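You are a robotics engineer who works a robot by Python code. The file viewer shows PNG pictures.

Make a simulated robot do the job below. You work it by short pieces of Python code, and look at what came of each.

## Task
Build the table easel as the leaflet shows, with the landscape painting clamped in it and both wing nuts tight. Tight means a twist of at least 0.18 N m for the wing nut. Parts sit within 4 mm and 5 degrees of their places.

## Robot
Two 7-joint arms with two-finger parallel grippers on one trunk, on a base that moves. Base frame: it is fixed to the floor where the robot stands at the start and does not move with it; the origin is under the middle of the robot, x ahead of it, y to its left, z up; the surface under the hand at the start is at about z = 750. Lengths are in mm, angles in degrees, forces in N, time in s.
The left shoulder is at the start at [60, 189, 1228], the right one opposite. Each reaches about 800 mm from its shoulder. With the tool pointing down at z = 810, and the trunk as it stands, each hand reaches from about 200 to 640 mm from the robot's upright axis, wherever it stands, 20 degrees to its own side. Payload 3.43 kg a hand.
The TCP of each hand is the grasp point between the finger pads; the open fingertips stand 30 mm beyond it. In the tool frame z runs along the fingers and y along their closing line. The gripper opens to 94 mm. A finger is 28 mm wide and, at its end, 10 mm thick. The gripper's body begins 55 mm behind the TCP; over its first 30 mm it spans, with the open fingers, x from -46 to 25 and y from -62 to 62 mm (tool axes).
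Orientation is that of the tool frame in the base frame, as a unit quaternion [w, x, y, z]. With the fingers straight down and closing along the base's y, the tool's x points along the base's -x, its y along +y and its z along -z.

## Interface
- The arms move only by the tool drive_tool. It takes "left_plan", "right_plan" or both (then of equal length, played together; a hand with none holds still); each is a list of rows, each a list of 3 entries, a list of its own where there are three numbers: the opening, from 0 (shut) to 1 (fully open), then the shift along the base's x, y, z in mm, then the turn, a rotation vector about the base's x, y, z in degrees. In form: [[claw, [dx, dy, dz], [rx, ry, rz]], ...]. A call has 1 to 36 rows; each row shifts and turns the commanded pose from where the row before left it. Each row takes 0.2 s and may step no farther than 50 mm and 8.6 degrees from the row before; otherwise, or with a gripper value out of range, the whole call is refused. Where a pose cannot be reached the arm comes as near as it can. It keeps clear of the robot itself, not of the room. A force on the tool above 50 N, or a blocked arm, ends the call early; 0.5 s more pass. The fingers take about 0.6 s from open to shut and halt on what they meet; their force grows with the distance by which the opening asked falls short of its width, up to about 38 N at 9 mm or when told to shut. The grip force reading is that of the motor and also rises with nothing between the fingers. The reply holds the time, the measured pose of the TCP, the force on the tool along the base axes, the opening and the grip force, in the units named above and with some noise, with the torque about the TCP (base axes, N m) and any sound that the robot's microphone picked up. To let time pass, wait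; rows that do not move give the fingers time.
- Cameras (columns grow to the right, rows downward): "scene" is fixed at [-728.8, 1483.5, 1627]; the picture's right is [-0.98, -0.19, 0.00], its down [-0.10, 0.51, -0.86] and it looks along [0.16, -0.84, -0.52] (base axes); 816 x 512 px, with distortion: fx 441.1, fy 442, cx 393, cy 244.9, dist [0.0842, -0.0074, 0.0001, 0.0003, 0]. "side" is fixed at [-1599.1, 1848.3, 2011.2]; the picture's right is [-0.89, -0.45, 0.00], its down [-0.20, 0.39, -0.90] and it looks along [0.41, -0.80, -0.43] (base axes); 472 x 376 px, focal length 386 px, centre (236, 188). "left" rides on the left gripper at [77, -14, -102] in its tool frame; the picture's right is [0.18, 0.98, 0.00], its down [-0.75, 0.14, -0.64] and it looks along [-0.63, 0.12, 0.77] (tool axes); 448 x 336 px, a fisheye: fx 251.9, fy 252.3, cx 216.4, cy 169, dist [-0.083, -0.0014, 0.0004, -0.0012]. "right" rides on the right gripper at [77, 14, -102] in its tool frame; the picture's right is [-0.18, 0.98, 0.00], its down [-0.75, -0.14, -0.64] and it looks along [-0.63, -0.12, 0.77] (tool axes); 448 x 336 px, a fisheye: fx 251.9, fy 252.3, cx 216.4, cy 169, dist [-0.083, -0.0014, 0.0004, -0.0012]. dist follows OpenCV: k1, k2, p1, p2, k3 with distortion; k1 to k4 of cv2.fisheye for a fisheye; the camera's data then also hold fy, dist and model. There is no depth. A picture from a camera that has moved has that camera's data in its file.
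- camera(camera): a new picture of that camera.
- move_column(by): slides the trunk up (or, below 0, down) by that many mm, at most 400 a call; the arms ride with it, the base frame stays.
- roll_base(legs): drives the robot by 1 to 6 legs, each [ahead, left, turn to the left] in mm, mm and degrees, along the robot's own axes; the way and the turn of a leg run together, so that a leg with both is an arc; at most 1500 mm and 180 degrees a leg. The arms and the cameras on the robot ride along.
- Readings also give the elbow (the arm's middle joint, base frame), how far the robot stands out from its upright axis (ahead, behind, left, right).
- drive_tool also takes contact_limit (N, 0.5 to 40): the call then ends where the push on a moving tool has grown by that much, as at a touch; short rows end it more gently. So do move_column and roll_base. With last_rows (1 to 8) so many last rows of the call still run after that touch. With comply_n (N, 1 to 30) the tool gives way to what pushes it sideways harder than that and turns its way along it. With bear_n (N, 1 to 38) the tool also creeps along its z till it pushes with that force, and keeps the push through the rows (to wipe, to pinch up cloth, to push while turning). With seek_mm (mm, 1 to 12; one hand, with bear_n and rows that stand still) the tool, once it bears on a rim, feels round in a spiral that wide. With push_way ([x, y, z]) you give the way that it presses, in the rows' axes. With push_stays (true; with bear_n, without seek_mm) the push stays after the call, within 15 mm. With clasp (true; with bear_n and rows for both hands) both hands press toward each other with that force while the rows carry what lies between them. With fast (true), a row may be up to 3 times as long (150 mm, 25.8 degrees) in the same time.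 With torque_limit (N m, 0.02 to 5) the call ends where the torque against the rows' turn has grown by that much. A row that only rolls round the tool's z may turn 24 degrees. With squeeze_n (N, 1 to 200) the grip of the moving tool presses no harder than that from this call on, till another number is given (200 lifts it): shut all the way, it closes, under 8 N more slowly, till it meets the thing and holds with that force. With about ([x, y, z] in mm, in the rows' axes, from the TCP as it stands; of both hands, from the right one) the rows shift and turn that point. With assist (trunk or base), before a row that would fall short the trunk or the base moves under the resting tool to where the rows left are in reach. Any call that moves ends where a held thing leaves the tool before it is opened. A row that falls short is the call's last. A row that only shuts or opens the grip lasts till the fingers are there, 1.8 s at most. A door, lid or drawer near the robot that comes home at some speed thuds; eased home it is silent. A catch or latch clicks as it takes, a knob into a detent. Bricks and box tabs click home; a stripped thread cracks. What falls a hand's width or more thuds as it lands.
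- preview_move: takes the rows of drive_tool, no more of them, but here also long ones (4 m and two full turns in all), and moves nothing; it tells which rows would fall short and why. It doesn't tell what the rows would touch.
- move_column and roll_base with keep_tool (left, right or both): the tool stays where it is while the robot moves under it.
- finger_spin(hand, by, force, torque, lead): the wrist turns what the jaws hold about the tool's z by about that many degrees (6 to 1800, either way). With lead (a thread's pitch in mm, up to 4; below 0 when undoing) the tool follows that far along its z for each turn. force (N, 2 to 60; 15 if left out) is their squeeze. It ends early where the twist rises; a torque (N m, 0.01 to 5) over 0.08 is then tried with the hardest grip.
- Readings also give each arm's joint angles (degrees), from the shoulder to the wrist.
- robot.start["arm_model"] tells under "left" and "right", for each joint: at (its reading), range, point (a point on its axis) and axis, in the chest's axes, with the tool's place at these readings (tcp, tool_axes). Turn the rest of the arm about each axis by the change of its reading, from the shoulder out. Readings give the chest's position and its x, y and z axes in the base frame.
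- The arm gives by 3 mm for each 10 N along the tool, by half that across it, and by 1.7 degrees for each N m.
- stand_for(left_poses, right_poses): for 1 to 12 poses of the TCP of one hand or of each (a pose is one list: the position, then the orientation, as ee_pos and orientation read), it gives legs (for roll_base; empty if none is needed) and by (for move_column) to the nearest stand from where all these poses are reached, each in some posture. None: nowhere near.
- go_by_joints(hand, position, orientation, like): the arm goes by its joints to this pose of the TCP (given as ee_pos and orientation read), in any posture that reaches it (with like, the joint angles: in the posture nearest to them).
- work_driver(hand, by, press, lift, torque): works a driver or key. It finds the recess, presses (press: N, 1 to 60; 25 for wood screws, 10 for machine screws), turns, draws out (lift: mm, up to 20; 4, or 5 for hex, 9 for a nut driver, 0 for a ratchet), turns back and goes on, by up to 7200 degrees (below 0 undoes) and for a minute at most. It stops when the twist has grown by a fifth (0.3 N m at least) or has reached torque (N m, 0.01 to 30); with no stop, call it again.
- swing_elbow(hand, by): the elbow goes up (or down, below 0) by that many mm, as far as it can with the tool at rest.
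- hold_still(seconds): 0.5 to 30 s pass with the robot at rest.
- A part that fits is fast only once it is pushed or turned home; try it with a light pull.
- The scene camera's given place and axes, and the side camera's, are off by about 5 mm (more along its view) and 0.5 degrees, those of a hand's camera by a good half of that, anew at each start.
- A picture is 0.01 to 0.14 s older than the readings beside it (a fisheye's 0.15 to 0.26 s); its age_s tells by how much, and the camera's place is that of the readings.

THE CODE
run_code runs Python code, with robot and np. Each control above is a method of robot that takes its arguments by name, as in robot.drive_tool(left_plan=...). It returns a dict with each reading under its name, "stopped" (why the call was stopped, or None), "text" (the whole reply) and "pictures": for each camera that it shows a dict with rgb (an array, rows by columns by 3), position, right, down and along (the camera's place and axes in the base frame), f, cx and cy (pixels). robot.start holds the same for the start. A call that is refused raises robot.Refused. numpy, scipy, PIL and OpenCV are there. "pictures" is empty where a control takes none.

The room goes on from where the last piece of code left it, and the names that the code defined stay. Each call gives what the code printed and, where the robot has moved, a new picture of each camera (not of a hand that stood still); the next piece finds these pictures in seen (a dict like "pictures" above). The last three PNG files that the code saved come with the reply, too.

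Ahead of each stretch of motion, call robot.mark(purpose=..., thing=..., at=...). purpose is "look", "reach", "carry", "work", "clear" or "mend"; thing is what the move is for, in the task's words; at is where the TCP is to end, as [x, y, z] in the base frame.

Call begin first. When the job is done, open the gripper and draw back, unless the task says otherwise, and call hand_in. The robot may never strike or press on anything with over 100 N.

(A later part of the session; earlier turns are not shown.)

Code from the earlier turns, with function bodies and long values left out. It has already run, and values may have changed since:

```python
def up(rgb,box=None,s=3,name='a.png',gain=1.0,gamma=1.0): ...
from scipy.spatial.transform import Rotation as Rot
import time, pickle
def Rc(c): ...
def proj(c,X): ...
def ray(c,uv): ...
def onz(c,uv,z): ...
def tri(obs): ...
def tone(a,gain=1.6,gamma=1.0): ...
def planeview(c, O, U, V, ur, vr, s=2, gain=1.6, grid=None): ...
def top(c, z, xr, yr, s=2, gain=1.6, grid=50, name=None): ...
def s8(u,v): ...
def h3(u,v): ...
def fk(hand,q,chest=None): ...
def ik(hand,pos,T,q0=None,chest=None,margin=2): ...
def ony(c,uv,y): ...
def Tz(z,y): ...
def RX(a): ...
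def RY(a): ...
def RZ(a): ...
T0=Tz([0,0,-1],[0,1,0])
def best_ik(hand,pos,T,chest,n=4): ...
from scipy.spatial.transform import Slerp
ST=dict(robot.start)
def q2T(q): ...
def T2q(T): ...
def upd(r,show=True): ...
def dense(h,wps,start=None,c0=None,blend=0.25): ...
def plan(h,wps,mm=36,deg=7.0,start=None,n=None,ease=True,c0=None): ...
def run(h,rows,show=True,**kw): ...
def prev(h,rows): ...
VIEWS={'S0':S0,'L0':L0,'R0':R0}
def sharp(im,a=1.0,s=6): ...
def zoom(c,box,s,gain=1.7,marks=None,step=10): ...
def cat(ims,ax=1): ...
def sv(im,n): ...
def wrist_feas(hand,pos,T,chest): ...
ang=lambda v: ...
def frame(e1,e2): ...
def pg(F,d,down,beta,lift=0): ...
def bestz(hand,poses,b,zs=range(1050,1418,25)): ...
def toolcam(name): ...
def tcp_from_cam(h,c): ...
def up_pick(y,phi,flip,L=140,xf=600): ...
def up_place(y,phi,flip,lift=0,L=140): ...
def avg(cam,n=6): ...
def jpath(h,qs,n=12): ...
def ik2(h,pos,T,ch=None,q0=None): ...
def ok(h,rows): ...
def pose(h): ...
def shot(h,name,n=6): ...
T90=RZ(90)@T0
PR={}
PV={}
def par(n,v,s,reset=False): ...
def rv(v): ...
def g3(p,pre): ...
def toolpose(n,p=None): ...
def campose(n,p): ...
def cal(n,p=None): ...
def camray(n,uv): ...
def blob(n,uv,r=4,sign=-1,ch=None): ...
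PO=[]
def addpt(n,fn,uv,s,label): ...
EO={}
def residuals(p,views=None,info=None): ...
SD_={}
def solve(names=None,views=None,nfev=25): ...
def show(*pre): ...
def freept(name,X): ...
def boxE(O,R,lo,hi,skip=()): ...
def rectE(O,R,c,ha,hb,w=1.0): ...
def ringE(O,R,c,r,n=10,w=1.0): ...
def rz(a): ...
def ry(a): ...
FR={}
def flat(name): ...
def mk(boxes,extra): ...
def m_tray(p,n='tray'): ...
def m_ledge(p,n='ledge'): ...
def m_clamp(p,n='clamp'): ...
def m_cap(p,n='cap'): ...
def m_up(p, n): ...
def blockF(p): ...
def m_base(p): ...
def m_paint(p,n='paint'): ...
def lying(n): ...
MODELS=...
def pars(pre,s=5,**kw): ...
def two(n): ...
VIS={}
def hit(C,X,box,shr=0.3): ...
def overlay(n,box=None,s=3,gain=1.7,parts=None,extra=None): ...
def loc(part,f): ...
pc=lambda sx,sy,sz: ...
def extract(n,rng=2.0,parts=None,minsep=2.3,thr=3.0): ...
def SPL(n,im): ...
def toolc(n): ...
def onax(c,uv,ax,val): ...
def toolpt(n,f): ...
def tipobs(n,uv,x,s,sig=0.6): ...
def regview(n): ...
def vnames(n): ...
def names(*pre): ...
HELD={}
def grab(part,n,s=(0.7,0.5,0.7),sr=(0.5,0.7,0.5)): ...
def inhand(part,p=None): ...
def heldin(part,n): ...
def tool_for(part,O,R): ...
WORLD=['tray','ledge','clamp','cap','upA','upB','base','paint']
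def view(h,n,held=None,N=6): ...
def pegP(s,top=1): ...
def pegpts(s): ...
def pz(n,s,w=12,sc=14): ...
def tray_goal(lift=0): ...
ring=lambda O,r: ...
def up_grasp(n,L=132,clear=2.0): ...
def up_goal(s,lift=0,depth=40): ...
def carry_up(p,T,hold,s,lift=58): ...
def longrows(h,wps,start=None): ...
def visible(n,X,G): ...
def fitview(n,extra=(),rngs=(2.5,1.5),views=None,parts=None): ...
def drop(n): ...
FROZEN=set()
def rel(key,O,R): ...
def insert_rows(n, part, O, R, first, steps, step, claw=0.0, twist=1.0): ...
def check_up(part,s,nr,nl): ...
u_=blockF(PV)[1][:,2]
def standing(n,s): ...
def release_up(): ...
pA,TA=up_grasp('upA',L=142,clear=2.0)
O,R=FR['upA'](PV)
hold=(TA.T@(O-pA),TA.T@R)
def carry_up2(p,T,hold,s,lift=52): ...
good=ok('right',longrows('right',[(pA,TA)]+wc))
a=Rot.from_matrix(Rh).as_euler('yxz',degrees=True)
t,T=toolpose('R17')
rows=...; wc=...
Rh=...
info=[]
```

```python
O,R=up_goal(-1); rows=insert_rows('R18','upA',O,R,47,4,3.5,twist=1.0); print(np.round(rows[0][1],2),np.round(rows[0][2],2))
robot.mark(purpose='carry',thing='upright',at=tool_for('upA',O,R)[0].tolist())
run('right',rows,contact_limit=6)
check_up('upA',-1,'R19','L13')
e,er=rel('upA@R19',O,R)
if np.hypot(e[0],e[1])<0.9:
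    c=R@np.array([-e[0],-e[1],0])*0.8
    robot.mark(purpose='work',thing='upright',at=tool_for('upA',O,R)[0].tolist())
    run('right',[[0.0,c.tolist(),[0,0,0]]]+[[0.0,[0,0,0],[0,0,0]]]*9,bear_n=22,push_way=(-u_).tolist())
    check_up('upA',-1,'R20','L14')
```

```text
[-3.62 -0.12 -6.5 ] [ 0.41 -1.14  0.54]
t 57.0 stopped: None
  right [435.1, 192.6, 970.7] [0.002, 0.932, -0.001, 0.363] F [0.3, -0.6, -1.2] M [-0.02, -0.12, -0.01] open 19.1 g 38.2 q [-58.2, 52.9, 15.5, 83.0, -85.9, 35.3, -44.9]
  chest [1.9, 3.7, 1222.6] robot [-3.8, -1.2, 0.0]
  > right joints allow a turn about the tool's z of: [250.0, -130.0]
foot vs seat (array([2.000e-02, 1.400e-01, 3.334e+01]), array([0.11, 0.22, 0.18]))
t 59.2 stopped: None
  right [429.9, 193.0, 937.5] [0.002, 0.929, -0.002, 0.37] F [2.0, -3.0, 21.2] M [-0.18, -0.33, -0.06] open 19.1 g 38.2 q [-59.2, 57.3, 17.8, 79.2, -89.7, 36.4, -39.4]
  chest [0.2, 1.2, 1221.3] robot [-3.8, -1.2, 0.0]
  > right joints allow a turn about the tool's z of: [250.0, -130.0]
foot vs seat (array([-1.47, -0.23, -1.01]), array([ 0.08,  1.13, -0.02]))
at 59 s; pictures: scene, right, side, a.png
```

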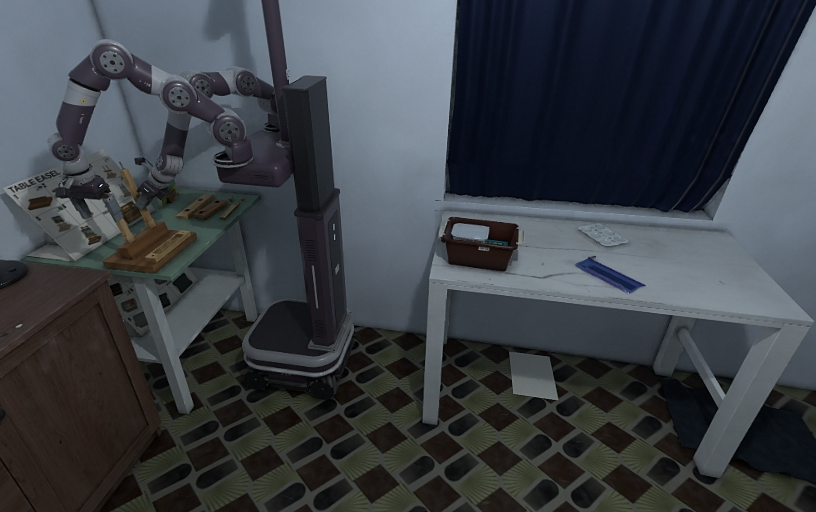

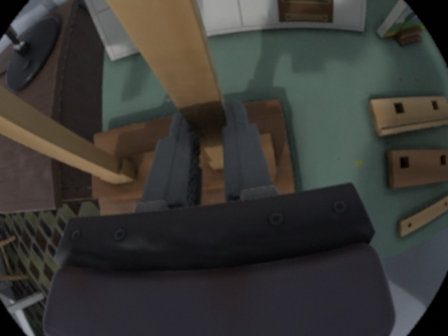

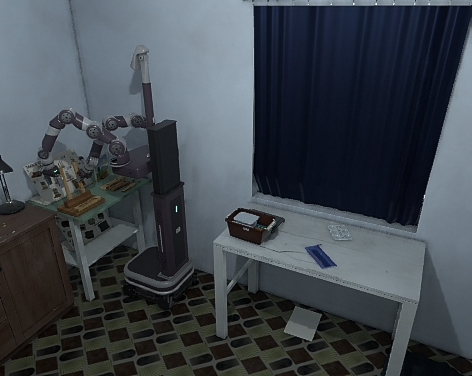

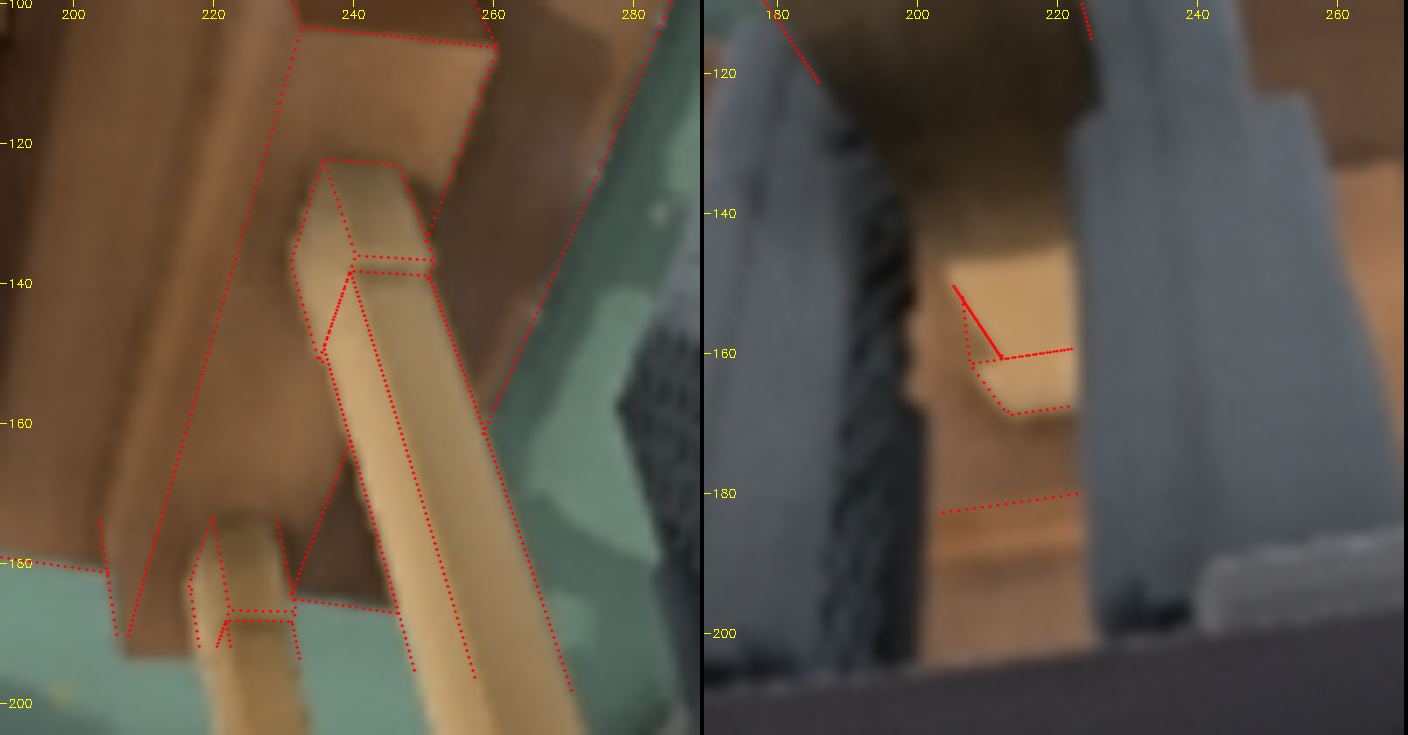

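```python
standing('UR',-1)
for n in('R19','R20','L13','L14'): drop(n)
PV['UR.d']=40.7; PV['UL.d']=40.7
OB,RB=blockF(PV); print(OB,RB[:,2]); TOPH=PV['up.L']-40.5; SEAT=PV['up.fl']-40.5; print(TOPH,SEAT)
def E(b,y,h): return OB+RB@np.array([b,y,h],float)
def ledge_hold(th):
    Tl=RX(-th)@RZ(-90)@T0; corner=Tl@[14,0,30.]
    cen=(PV['ledge.b']-PV['ledge.f'])/2
    pl=np.array([cen,101-corner[1],1.8-corner[2]]); return pl,Tl
TH=25; pl,Tl=ledge_hold(TH); print(pl,Tl.round(2))
Ol,Rl=FR['ledge'](PV); Op,Rp=FR['paint'](PV)
def paint_hold(beta): return np.array([0,0,PV['paint.H']+6]),RX(-beta)@RZ(90)@T0
jobs={'ledge pick':('left',[(Ol+Rl@pl,Rl@Tl),(Ol+Rl@pl+[0,0,80],Rl@Tl)]),
'ledge top':('left',[(E(0,0,TOPH+35)+RB@pl,RB@Tl)]),'ledge seat':('left',[(E(0,0,SEAT)+RB@pl,RB@Tl)])}
for be in(0,10):
    pp_,Tp=paint_hold(be)
    jobs[f'paint pick{be}']=('right',[(Op+Rp@pp_,Rp@Tp),(Op+Rp@pp_+[0,0,40],Rp@Tp)])
    jobs[f'paint place{be}']=('right',[(E(-17,0,SEAT+14+l)+RB@pp_,RB@Tp) for l in(0,25)])
jobs['clamp pick']=('right',[([389,-110,783],T90)]); jobs['clamp top']=('right',[(E(-8,0,TOPH+35+33),RB@T90)])
jobs['nut pick']=('right',[([311,-243,783],T0),([357,-228,783],T0)]); jobs['nutL']=('right',[(E(0,55,TOPH+35+33),RB@T0)])
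for b in((120,170),(120,200),(120,240),(90,220)):
    print(b)
    for k,(h,ps) in jobs.items():
        print('  %-14s'%k,[int(min(wrist_feas(h,p,T,[b[0],b[1],z]) for p,T in ps)) for z in(1200,1250,1300,1350,1400)])
```

```text
[437.36190456 246.48058822 824.60964143] [ 0.17013948 -0.00120121  0.98541926]
228.00388128481637 28.8600730019062
[ -9.91865559 100.99023883  34.90588928] [[-0.    1.    0.  ]
 [ 0.91  0.   -0.42]
 [-0.42 -0.   -0.91]]
(120, 170)
  ledge pick     [38, 38, 38, 36, -999]
  ledge top      [-3, 4, 12, 18, 23]
  ledge seat     [29, 31, 32, 32, 32]
  paint pick0    [12, 16, 19, 20, 17]
  paint place0   [8, 15, 20, 25, 29]
  paint pick10   [20, 24, 27, 29, 27]
  paint place10  [0, 6, 12, 17, 20]
  clamp pick     [40, 39, 40, 42, 45]
  clamp top      [-5, 2, 9, 15, 21]
  nut pick       [44, 44, 44, 46, 49]
  nutL           [-10, -3, 3, 9, 14]
(120, 200)
  ledge pick     [39, 39, 38, 27, -999]
  ledge top      [-1, 6, 14, 20, 24]
  ledge seat     [29, 31, 31, 31, 31]
  paint pick0    [9, 13, 16, 16, 11]
  paint place0   [9, 17, 23, 29, 33]
  paint pick10   [19, 23, 26, 28, 25]
  paint place10  [2, 9, 15, 20, 24]
  clamp pick     [42, 41, 42, 44, 47]
  clamp top      [-4, 4, 12, 18, 24]
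  nut pick       [49, 48, 48, 50, 51]
  nutL           [-8, 0, 6, 13, 18]
(120, 240)
  ledge pick     [37, 37, 30, -999, -999]
  ledge top      [1, 8, 16, 21, 25]
  ledge seat     [29, 30, 30, 30, 30]
  paint pick0    [5, 9, 11, 9, -999]
  paint place0   [12, 20, 27, 33, 36]
  paint pick10   [17, 21, 24, 24, 20]
  paint place10  [5, 13, 19, 25, 29]
  clamp pick     [46, 44, 45, 47, 50]
  clamp top      [-1, 7, 15, 22, 28]
  nut pick       [54, 54, 55, 53, 47]
  nutL           [-5, 2, 9, 16, 21]
(90, 220)
  ledge pick     [35, 35, 31, -999, -999]
  ledge top      [-3, 5, 11, 17, 21]
  ledge seat     [27, 29, 29, 30, 29]
  paint pick0    [0, 4, 5, -999, -999]
  paint place0   [7, 15, 21, 26, 30]
  paint pick10   [12, 15, 18, 16, -999]
  paint place10  [0, 7, 13, 18, 22]
  clamp pick     [48, 46, 48, 50, 51]
  clamp top      [-5, 2, 9, 16, 21]
  nut pick       [54, 54, 54, 52, 48]
  nutL           [-10, -2, 4, 10, 15]
at 59 s; pictures: none, as the robot has not moved
```

```python
release_up()
t,T=pose('right'); WAIT=np.array([520,-190,960.]); TW=RZ(90+PV['paint.yaw'])@T0
sl=Slerp([0,1],Rot.from_matrix([T,TW]))
wps=[(t+[-8,-90,5],sl(0.25).as_matrix(),0.4),([450,-70,970],sl(0.68).as_matrix(),0.42),(WAIT,TW,0.45)]
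rows=plan('right',wps)
lp,lT=pose('left')
print([int(wrist_feas('left',lp+[0,0,dz],lT,[120,190,1335])) for dz in(0,112)],[int(wrist_feas('right',WAIT+[0,0,112],TW,c)) for c in([0,0,1335],[120,190,1335])])
if ok('right',rows):
    robot.mark(purpose='clear',thing='upright',at=WAIT.tolist())
    run('right',rows)
    view('right','R21'); fitview('R21'); view('left','L15'); fitview('L15',('UL','UR')); show('UL','UR')
    S3=shot('scene','S3',8); VIS['S3']=list(WORLD)
    sv(overlay('R21',(0,0,448,230)),'a.png'); sv(overlay('S3',(90,140,265,280),7),'b.png')
```

```text
t 60.7 stopped: None
  right [396.8, 193.1, 968.2] [0.001, 0.932, -0.002, 0.361] F [-1.1, -0.3, 0.4] M [-0.04, 0.0, 0.01] open 37.9 g 0.1 q [-62.4, 49.9, 18.8, 86.0, -86.6, 36.8, -39.0]
  chest [1.4, 3.5, 1222.2] robot [-3.8, -1.2, 0.0]
  > right joints allow a turn about the tool's z of: [250.0, -130.0]
[36, 18] [20, 32]
preview 13 rows: every row is in reach
t 64.9 stopped: None
  right [519.0, -190.6, 961.1] [0.002, 0.808, -0.589, 0.0] F [-0.3, 0.5, -0.2] M [-0.03, 0.0, -0.02] open 42.5 g 0.1 q [0.3, 58.7, -6.8, 95.4, 0.0, 32.7, -108.1]
  chest [4.2, 0.8, 1221.6] robot [-3.8, -1.2, 0.0]
  > right joints allow a turn about the tool's z of: [280.0, -60.0]
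UL rx=0.33(0.3) ry=0.47(0.2) tx=0.03(0.1) ty=-0.05(0.1) d=39.21(0.5)
UR rx=-0.08(0.4) ry=0.21(0.3) tx=0.01(0.1) ty=0.00(0.1) d=40.30(0.7)
at 65 s; pictures: scene, right, side, a.png, b.png
```

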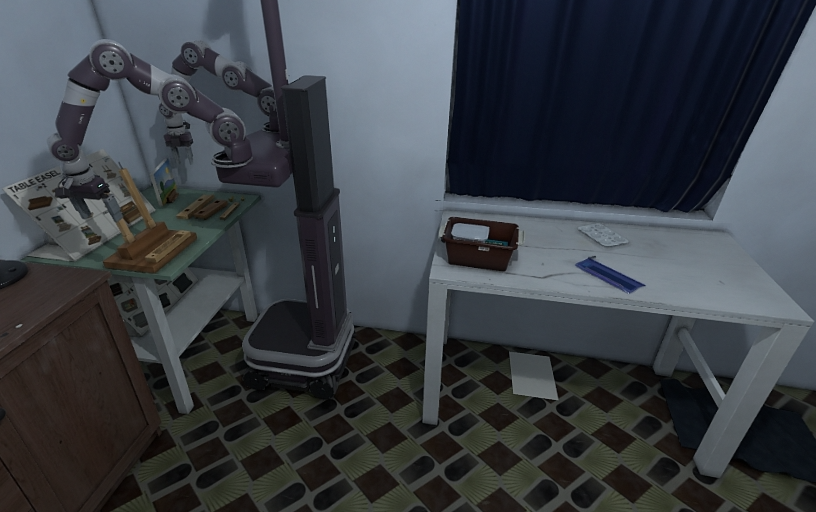

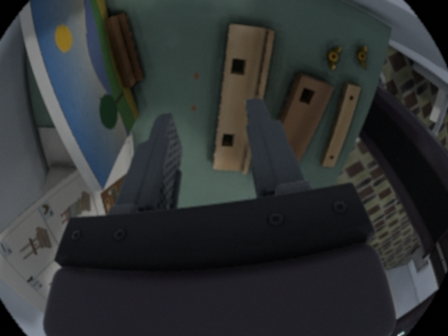

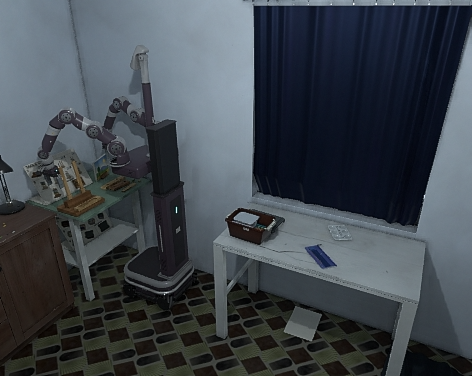

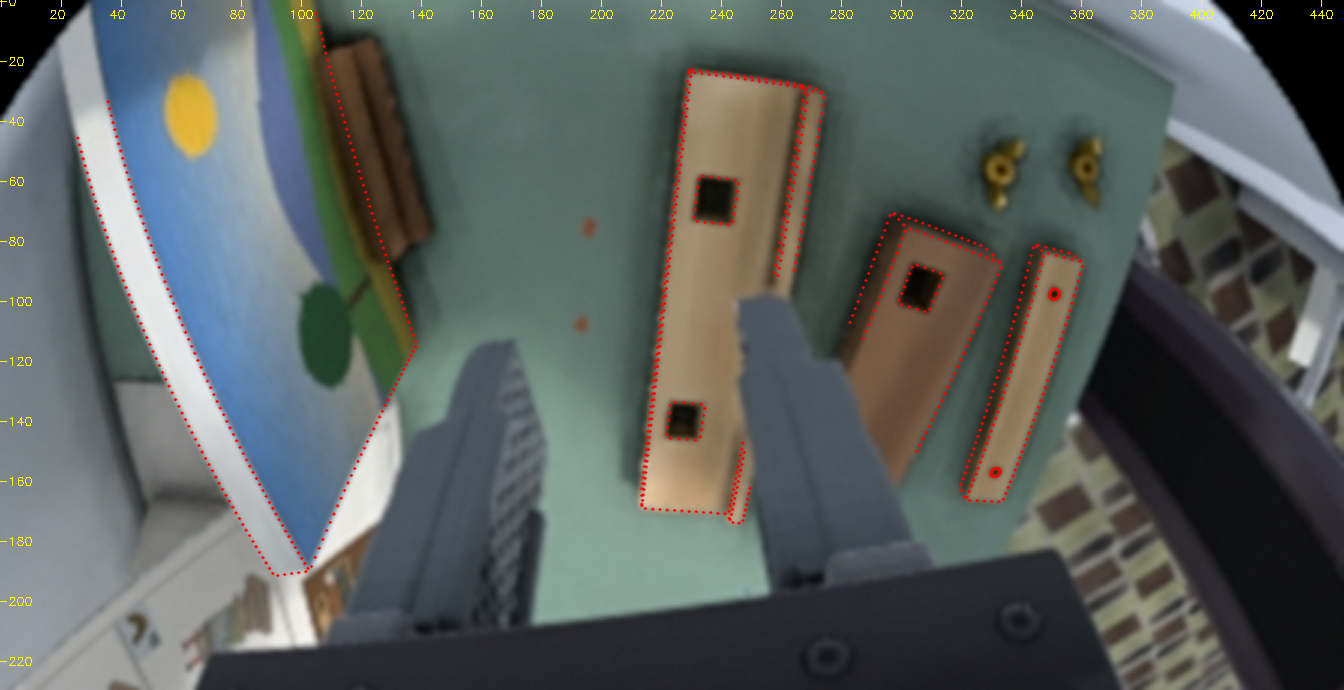

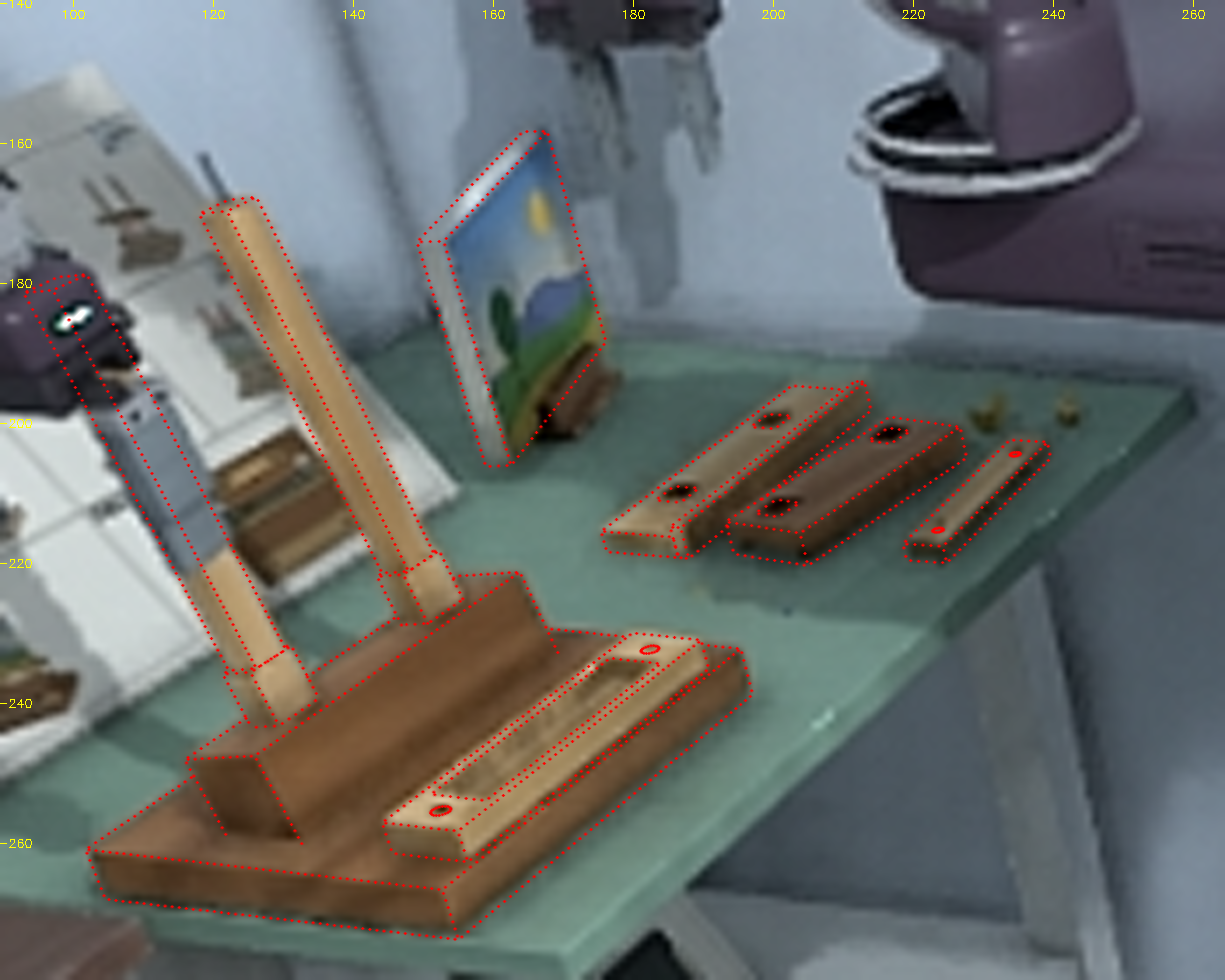

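```python
robot.mark(purpose='reach',thing='ledge',at=(Ol+Rl@pl).tolist())
upd(robot.move_column(by=113))
upd(robot.roll_base(legs=[[120,190,0]],keep_tool='both'))
view('right','R22'); view('left','L16')
sv(overlay('R22',(0,0,448,230)),'a.png'); sv(overlay('L16',(0,0,448,230)),'b.png')
```

```text
t 66.8 stopped: None
  left [384.4, 427.3, 1125.7] [0.05, 0.705, 0.706, -0.05] F [0.1, -0.8, -0.9] M [0.03, -0.02, -0.03] open 94.0 g 0.0 q [39.7, 44.8, -2.3, 105.5, 10.3, 37.5, -138.1]
  right [519.3, -190.3, 1072.2] [0.002, 0.808, -0.589, 0.0] F [-0.4, -1.4, -0.6] M [-0.03, 0.01, 0.01] open 42.5 g 0.1 q [0.2, 60.2, -9.5, 96.8, 0.0, 32.6, -108.0]
  chest [3.2, 1.9, 1335.6] robot [-3.8, -1.2, 0.0]
t 71.9 stopped: None
  left [383.1, 429.4, 1127.3] [0.05, 0.705, 0.706, -0.049] F [0.4, -1.1, 0.1] M [0.02, -0.02, 0.03] open 94.0 g 0.2 q [20.7, 14.1, 23.1, 138.8, 47.9, 10.2, -158.2]
  right [517.7, -186.9, 1073.7] [0.001, 0.808, -0.589, -0.001] F [0.1, 0.2, 0.3] M [0.01, 0.0, 0.01] open 42.5 g 0.0 q [29.7, 50.4, -2.6, 112.1, 0.0, 20.2, -137.4]
  chest [121.1, 193.6, 1336.8] robot [123.0, 192.2, -0.1]
at 72 s; pictures: scene, right, left, side, a.png, b.png
```

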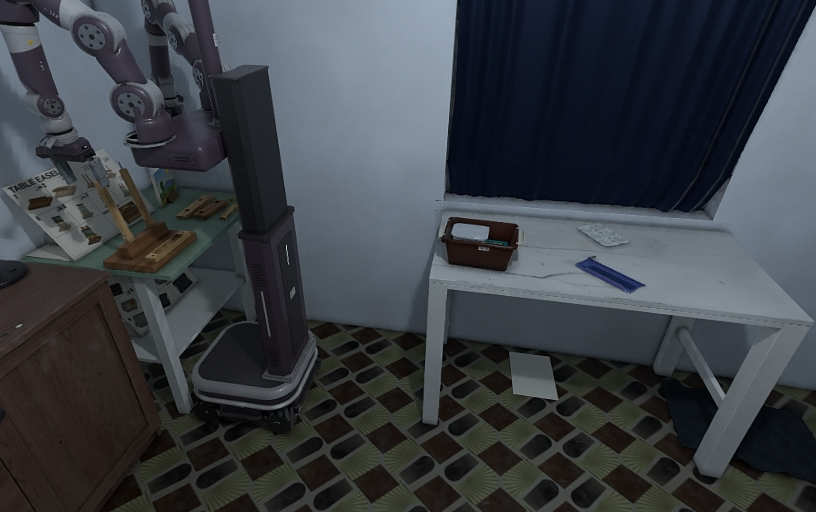

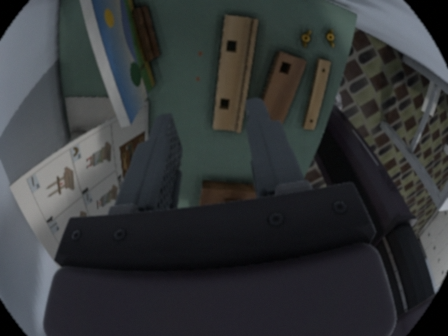

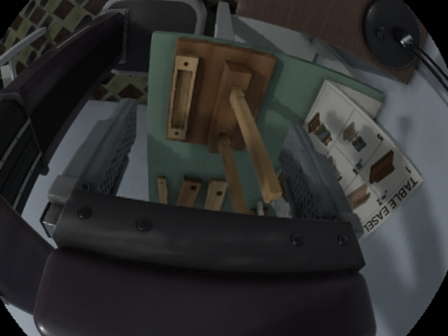

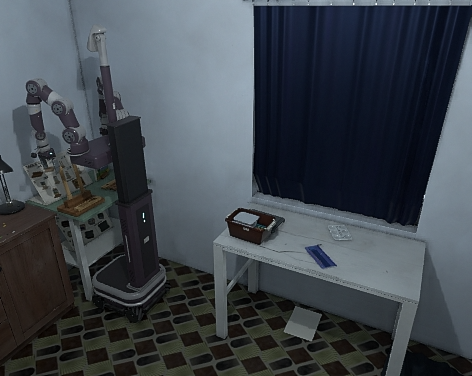

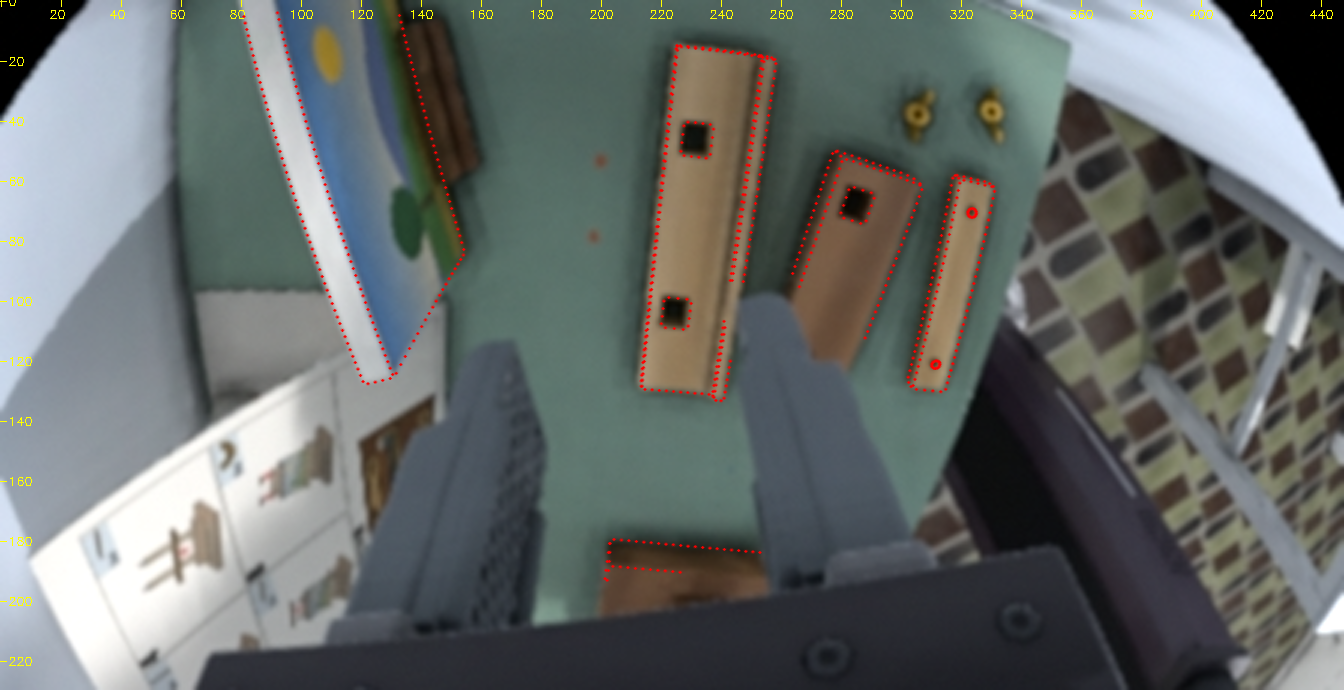

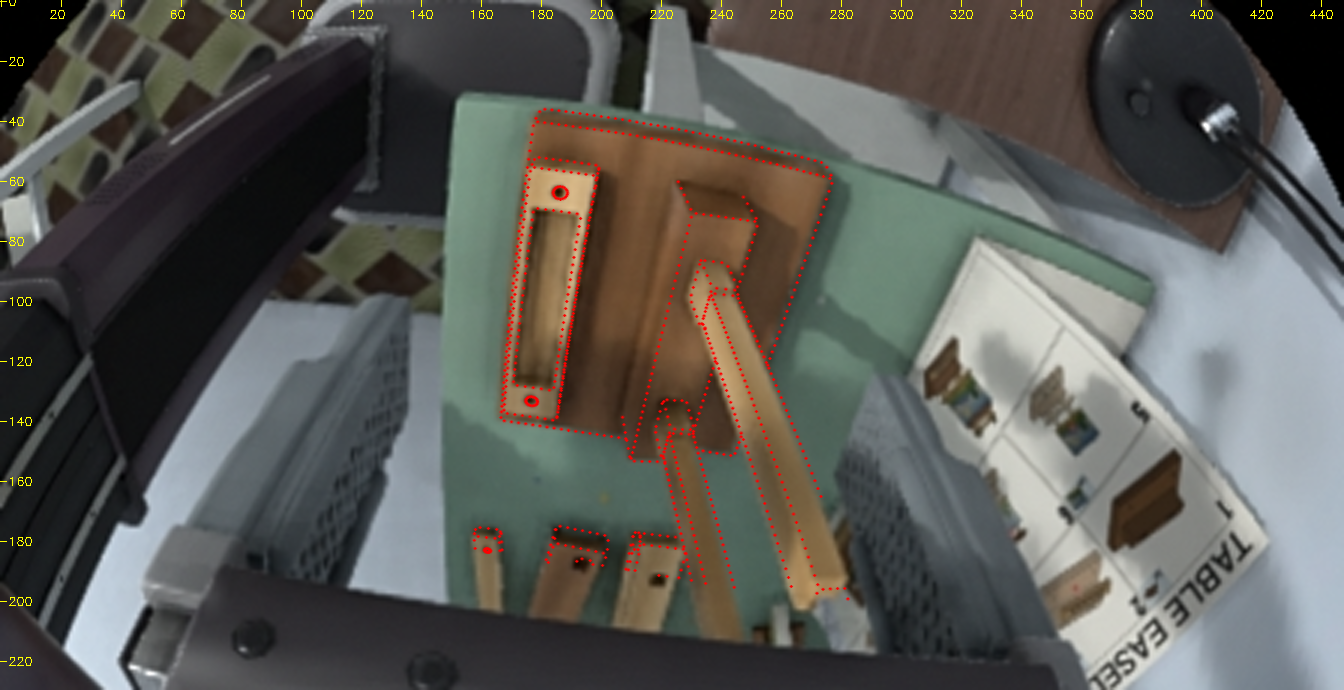

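```python
fitview('R22'); fitview('L16',('UL',)); show('R22','L16','UL')
def ledge_hold(th,yc=104):
    Tl=RX(-th)@RZ(-90)@T0; corner=Tl@[14,0,30.]
    return np.array([(PV['ledge.b']-PV['ledge.f'])/2,yc-corner[1],1.8-corner[2]]),Tl
pl,Tl=ledge_hold(20); Ol,Rl=FR['ledge'](PV); gL,TL=Ol+Rl@pl,Rl@Tl; print(gL)
def seg_d(P_,A,B):
    d=B-A; t=np.clip((P_-A)@d/(d@d),0,1); return np.linalg.norm(P_-A-t[:,None]*d,axis=1).min()
def clearance(h,rows,start=None,extra=None):
    p,T=start or pose(h); q=np.array(ST[h+'_joint angles']); ch=np.array(ST['chest position']); out=[]
    ups=[(E(0,s*55,0),E(0,s*55,TOPH+24)) for s in(1,-1)]; sy=-14 if h=='left' else 14
    for r in rows:
        p=p+r[1]; T=rv(np.array(r[2]))@T; q,e1,e2=ik(h,p,T,q,ch); _,_,J_=fk(h,q,ch)
        arm=np.vstack([J_[i]+(J_[i+1]-J_[i])*np.linspace(0,1,8)[:,None] for i in range(2,6)])
        hand=np.array([[x,y,z] for x in(-25,0,25) for y in(-52,-26,0,26,52) for z in(-52,-105)]+[[-46,y,z] for y in(-20,20) for z in(-55,-105)]+[[x,y*(r[0]*47+16),z] for x in(-14,14) for y in(-1,1) for z in(30,0,-30)]+[[x,sy+y,z] for x,z in((70,-92),(105,-110),(85,-135),(55,-118)) for y in(-15,15)])@T.T+p
        out.append((int(min(seg_d(arm,*u) for u in ups)-55-13),int(min(seg_d(hand,*u) for u in ups)-13)))
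    return out
preL=gL+[0,6,45]
wps=[([415,270,1135],RX(-8)@RZ(-89)@T0,0.85),([440,80,1110],RX(-14)@RZ(-88.5)@T0,0.75),([468,-12,960],RX(-19)@RZ(-88)@T0,0.68),(preL,TL,0.66)]
rows=plan('left',wps); cl=clearance('left',rows); print(cl)
top_=(E(0,0,TOPH+38)+RB@pl,RB@Tl); seat_=(E(0,0,SEAT)+RB@pl,RB@Tl)
good=ok('left',longrows('left',wps+[(gL,TL),(gL+[0,0,60],TL),([480,10,1020],TL),([490,150,1125],RB@Tl),top_,seat_]))
if good and min(min(c) for c in cl)>15 and ok('left',rows):
    robot.mark(purpose='reach',thing='ledge',at=gL.tolist())
    run('left',rows)
    view('left','L17'); fitview('L17'); show('L17'); sv(overlay('L17',(0,0,448,230)),'a.png')
```

```text
R22 tx=-0.04(0.4) rx=0.05(0.1) ty=0.01(0.4) ry=0.12(0.1) tz=0.49(0.3) rz=0.03(0.1)
L16 tx=0.33(0.4) rx=-0.07(0.1) ty=0.84(0.3) ry=-0.07(0.1) tz=0.59(0.4) rz=0.11(0.1)
UL rx=0.38(0.2) ry=0.41(0.2) tx=-0.01(0.1) ty=-0.05(0.1) d=39.53(0.6)
[471.21372849 -30.20874132 783.6891869 ]
[(179, 88), (163, 57), (150, 32), (142, 24), (138, 23), (140, 31), (134, 19), (125, 16), (121, 45), (121, 75), (121, 97), (113, 84), (103, 59), (95, 46), (92, 51), (85, 56), (78, 61), (73, 64), (65, 67), (60, 68)]
preview 10 rows: left hand would fall short: row 5 (row 5: the arm would meet the robot's body; short by 12.0 mm and 0.0 degrees; another posture of the arm reaches the last pose; with assist the robot looks for a place from which the rows are in reach)
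at 72 s; pictures: scene, side
```

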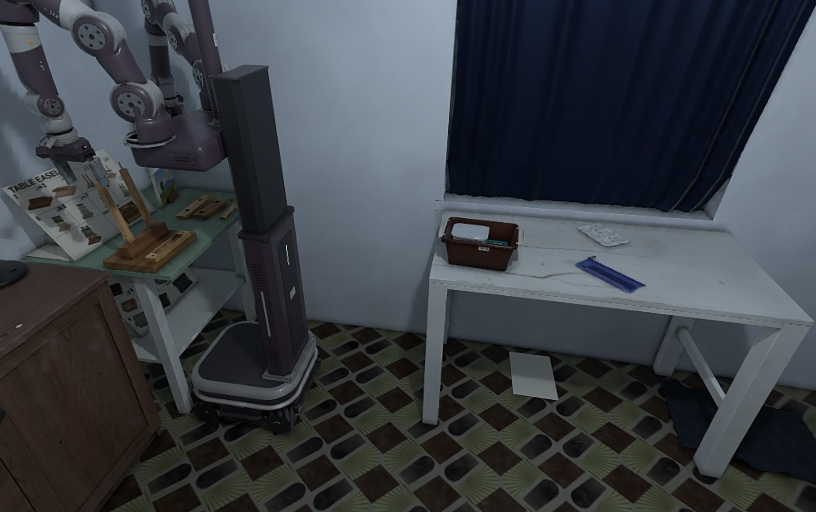

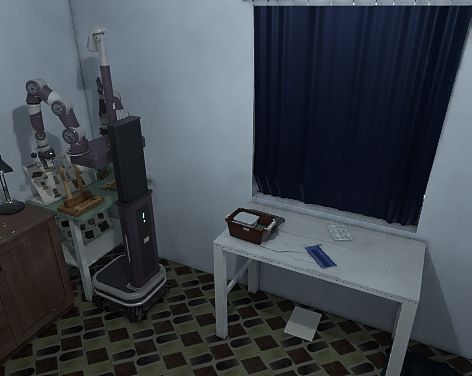

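```python
wps=[([405,270,1142],RX(-8)@RZ(-89)@T0,0.85),([425,70,1125],RX(-14)@RZ(-88.5)@T0,0.75),([464,-16,965],RX(-19)@RZ(-88)@T0,0.68),(gL+[0,0,45],TL,0.66)]
rows=plan('left',wps); cl=clearance('left',rows); print(cl)
dz=np.array([0,0,38.])
good=ok('left',longrows('left',wps+[(p+dz,T) for p,T in [(gL,TL),(gL+[0,0,60],TL),([480,10,1020],TL),(np.array([490,150,1125.]),RB@Tl),top_,seat_]]))
if good and min(min(c) for c in cl)>20 and ok('left',rows):
    robot.mark(purpose='reach',thing='ledge',at=gL.tolist())
    run('left',rows)
    view('left','L17'); fitview('L17'); show('L17'); sv(overlay('L17',(0,0,448,230)),'a.png')
```

```text
[(181, 89), (167, 61), (157, 39), (150, 33), (148, 31), (150, 41), (146, 29), (139, 25), (138, 48), (139, 76), (142, 101), (138, 117), (127, 92), (113, 67), (102, 54), (96, 58), (90, 62), (83, 66), (78, 70), (69, 73), (65, 74)]
preview 10 rows: every row is in reach
preview 21 rows: every row is in reach
t 77.2 stopped: None
  left [472.1, -28.5, 830.4] [0.126, 0.683, 0.71, -0.118] F [0.7, -0.3, -0.1] M [0.01, 0.03, 0.02] open 62.2 g 0.0 q [-49.6, 93.7, 8.6, 54.4, 59.7, 14.0, -95.3]
  chest [121.2, 191.8, 1335.6] robot [122.9, 192.1, -0.1]
  > left joints allow a turn about the tool's z of: [100.0, -270.0]
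L17 tx=-0.97(0.1) rx=0.11(0.1) ty=-2.22(0.1) ry=-0.05(0.1) tz=-0.73(0.2) rz=-0.10(0.0)
at 77 s; pictures: scene, left, side, a.png
```

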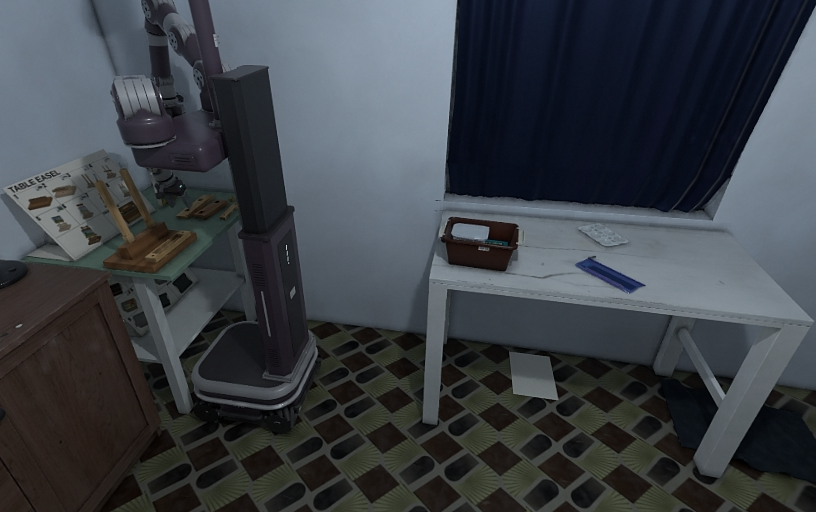

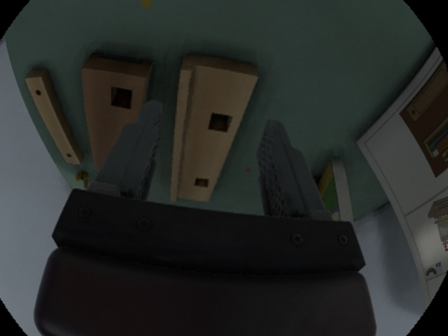

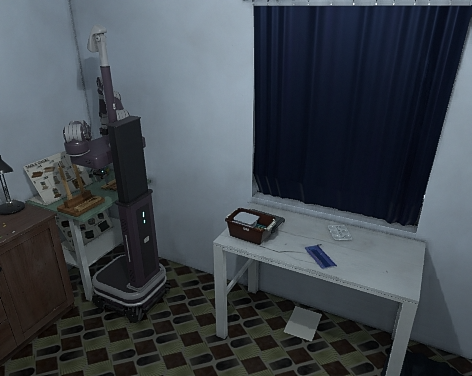

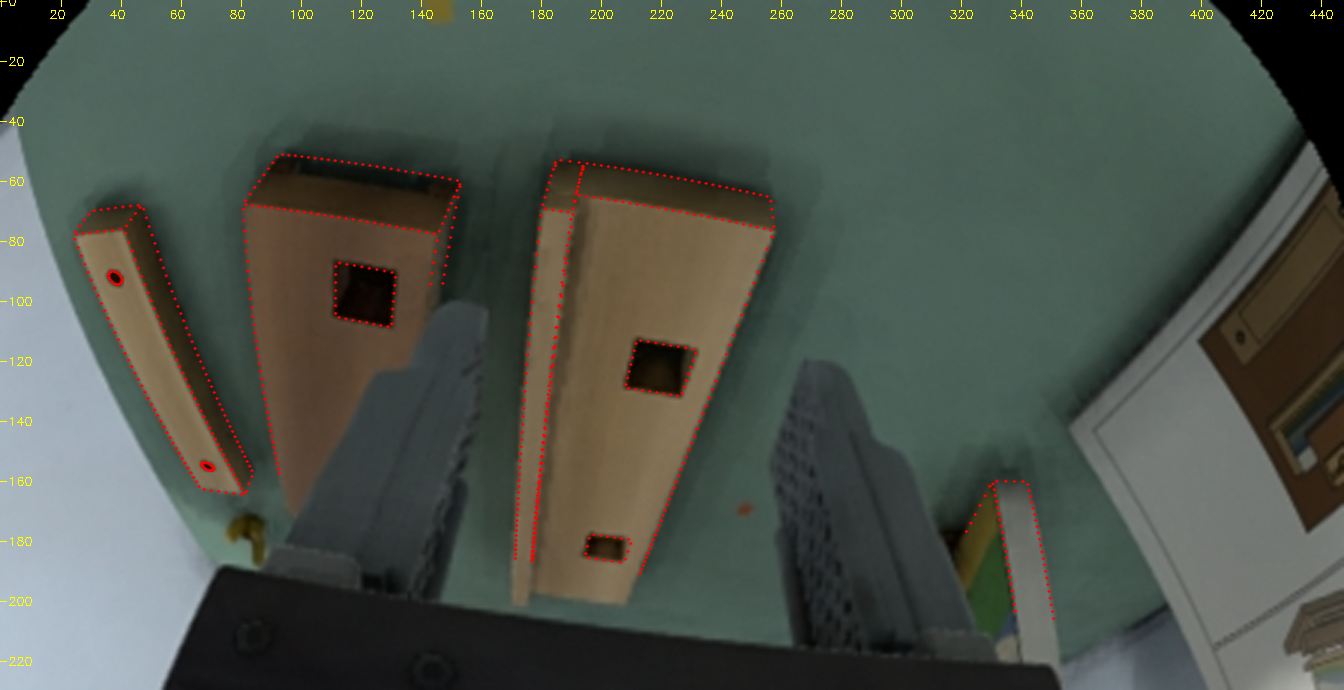

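```python
def res_groups(p,keys=None):
    out={}; cp={}; G={}
    for idx,(n,fn,r,s,label,uv) in enumerate(PO):
        key=('P',idx)
        if keys is not None and key not in keys: continue
        if n not in cp: cp[n]=campose(n,p)
        c,R=cp[n]; d=R@(fn(p)-c); d/=np.sqrt(d@d); out[key]=(d-r)*VIEWS[n]['f']/s
    for key,(eis,rays,w) in GR.items():
        if keys is not None and key not in keys: continue
        n,part=key
        if n not in cp: cp[n]=campose(n,p)
        if part not in G:
            e=MODELS[part](p)['edges']; G[part]=(np.array([x[0] for x in e]),np.array([x[1] for x in e]))
        c,R=cp[n]; nn=np.cross(G[part][0]-c,G[part][1]-c)@R.T; nn/=np.linalg.norm(nn,axis=1,keepdims=True)+1e-12
        out[key]=(rays*nn[eis]).sum(1)*VIEWS[n]['f']*w
    return out
class Track(dict):
    def __getitem__(s,k): s.used.add(k); return dict.__getitem__(s,k)
def solve(names=None,views=None,nfev=6):
    global GR
    names=[k for k in PV if k not in FROZEN] if names is None else list(names); g={}
    for (n,part,ei),(rays,w) in EO.items():
        if views and n not in views: continue
        g.setdefault((n,part),[]).append((np.full(len(w),ei),rays,w))
    GR={k:tuple(np.concatenate(x) for x in zip(*l)) for k,l in g.items()}
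    keys=[('P',i) for i,o in enumerate(PO) if not views or o[0] in views]+list(GR)
    dep={k:set() for k in names}; sl={}; i0=0
    for key in keys:
        t=Track(PV); t.used=set(); r=res_groups(t,{key})[key]; sl[key]=slice(i0,i0+len(r)); i0+=len(r)
        for k in t.used:
            if k in dep: dep[k].add(key)
    m=np.array([PR[k][0] for k in names]); s=np.array([PR[k][1] for k in names]); ks=set(keys)
    for it in range(nfev):
        r0=res_groups(PV,ks); r=np.concatenate([r0[k] for k in keys]); J=np.zeros((len(r),len(names)))
        for j,k in enumerate(names):
            if not dep[k]: continue
            p=dict(PV); p[k]+=1e-3
            for key,v in res_groups(p,dep[k]).items(): J[sl[key],j]=(v-r0[key])/1e-3
        x=np.array([PV[k] for k in names]); dx=np.zeros(len(x))
        for inner in range(6):
            w=1/(1+(r+J@dx)**2/1.0); H=(J.T*w)@J+np.diag(1/s**2); dx=-np.linalg.solve(H,(J.T*w)@r+(x-m)/s**2)
        PV.update(zip(names,x+dx))
        if np.abs(dx).max()<0.02: break
    SD_.update(zip(names,np.sqrt(np.diag(np.linalg.inv(H))))); return float((r**2*w).sum())
ACTIVE=sorted({k[0] for k in EO}); print(ACTIVE)
for n in('L11','L15'): drop(n)
t0=time.time(); print(solve(nfev=3),time.time()-t0)
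for n in sorted({k[0] for k in EO}):
    if n not in('L3',): extract(n,1.2 if n[0]=='S' else 1.5)
print(solve(nfev=3),time.time()-t0)
show('left','right','table','base','up','UL','UR','ledge','clamp','cap','paint','L17','L16')
```

```text
['L0', 'L1', 'L11', 'L12', 'L15', 'L16', 'L17', 'L2', 'L3', 'L7', 'L8', 'R0', 'R1', 'R10', 'R12', 'R15', 'R16', 'R18', 'R2', 'R21', 'R22', 'R4', 'R5', 'R9', 'S0']
823.7062623719539 4.603387117385864
814.604056321591 17.002029180526733
left tx=1.01(0.3) rx=-0.31(0.1) ty=1.81(0.4) ry=0.13(0.1) tz=-0.64(0.4) rz=-0.09(0.1)
right tx=-2.60(0.2) rx=-0.43(0.0) ty=1.49(0.2) ry=-0.01(0.1) tz=-0.71(0.3) rz=-0.23(0.1)
table z=748.93(0.3)
base x=437.35(0.2) y=246.66(0.2) yaw=-0.33(0.1) zs=824.54(0.3) lean=9.70(0.1) pegs=169.62(0.2) f=120.78(0.2) b=67.04(0.2) L=248.56(0.2) H=29.50(0.2) bw=39.70(0.1) bl=199.66(0.2) hx=15.75(0.1) hy=28.01(0.2) s=109.99(0.1)
up t=15.85(0.1) fw=28.25(0.1) sw=20.25(0.1) fl=68.64(0.3) L=267.74(0.6)
UL rx=0.29(0.1) ry=0.35(0.1) tx=-0.01(0.1) ty=-0.03(0.1) d=40.28(0.4)
UR rx=-0.04(0.4) ry=0.11(0.2) tx=0.01(0.1) ty=0.00(0.1) d=40.30(0.7)
ledge x=484.90(0.2) y=-130.00(0.2) yaw=1.99(0.1) L=219.81(0.2) H=13.94(0.2) f=35.95(0.1) b=16.14(0.1) lw=6.72(0.1) lh=20.78(0.2) hx=16.15(0.1) hy=20.36(0.1)
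clamp x=397.34(0.3) y=-109.93(0.2) yaw=-5.74(0.1) L=159.91(0.2) H=22.02(0.2) f=33.93(0.1) b=17.16(0.1) hx=16.20(0.1) hy=20.53(0.1)
cap x=310.60(0.3) y=-121.22(0.3) yaw=3.89(0.1) L=150.29(0.3) W=24.82(0.3) H=11.77(0.3) r=3.23(0.1)
paint x=649.56(0.4) y=-193.21(0.4) z=757.62(0.4) yaw=17.43(0.1) lean=-0.06(0.1) roll=-0.07(0.1) T=14.96(0.2) W=198.16(0.4) H=149.76(0.4)
L17 tx=-0.72(0.3) rx=0.02(0.1) ty=-1.00(0.3) ry=0.05(0.1) tz=-0.19(0.3) rz=-0.09(0.1)
L16 tx=0.25(0.4) rx=-0.10(0.1) ty=0.76(0.4) ry=-0.08(0.1) tz=0.49(0.5) rz=0.08(0.1)
at 77 s; pictures: none, as the robot has not moved
```

```python
pl,Tl=ledge_hold(20); Ol,Rl=FR['ledge'](PV); gL,TL=Ol+Rl@pl,Rl@Tl; print(gL,toolpose('L17')[0])
robot.mark(purpose='reach',thing='ledge',at=gL.tolist())
upd(robot.move_column(by=-37),['left'])
view('left','L18'); fitview('L18'); t,T=toolpose('L18'); print('to go',(gL-t).round(2))
rows=plan('left',[(gL,TL,0.66)],start=(t,T),n=2)
if np.linalg.norm(gL-t)<16 and ok('left',rows):
    run('left',rows)
    view('left','L19'); fitview('L19'); t,T=toolpose('L19'); print('err',(t-gL).round(2),Rot.from_matrix(T@TL.T).as_rotvec(degrees=True).round(2))
    sv(overlay('L19',(0,0,448,230),gain=2.2),'a.png')
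```

```text
[471.49102592 -29.3025562  783.71325359] [471.01231135 -28.742773   829.77126092]
t 78.3 stopped: None
  left [469.8, -28.3, 792.7] [0.125, 0.683, 0.71, -0.119] F [-0.9, 0.4, -0.3] M [-0.04, -0.03, -0.02] open 62.2 g 0.1 q [-49.7, 95.7, 5.6, 55.5, 59.9, 14.0, -95.5]
  chest [120.7, 190.6, 1303.4] robot [122.9, 192.1, -0.1]
to go [-0.42 -0.72 -9.76]
preview 2 rows: every row is in reach
t 79.0 stopped: None
  left [471.7, -29.0, 783.4] [0.124, 0.683, 0.71, -0.118] F [0.4, 6.7, 12.2] M [0.21, 0.36, -0.15] open 62.2 g 0.1 q [-49.7, 99.1, 3.4, 53.5, 57.0, 14.4, -92.4]
  chest [120.9, 190.7, 1303.4] robot [122.9, 192.1, -0.1]
  > left joints allow a turn about the tool's z of: [100.0, -270.0]
err [0.07 0.96 1.56] [-0.03  0.3   0.16]
at 79 s; pictures: scene, right, left, side, a.png
```

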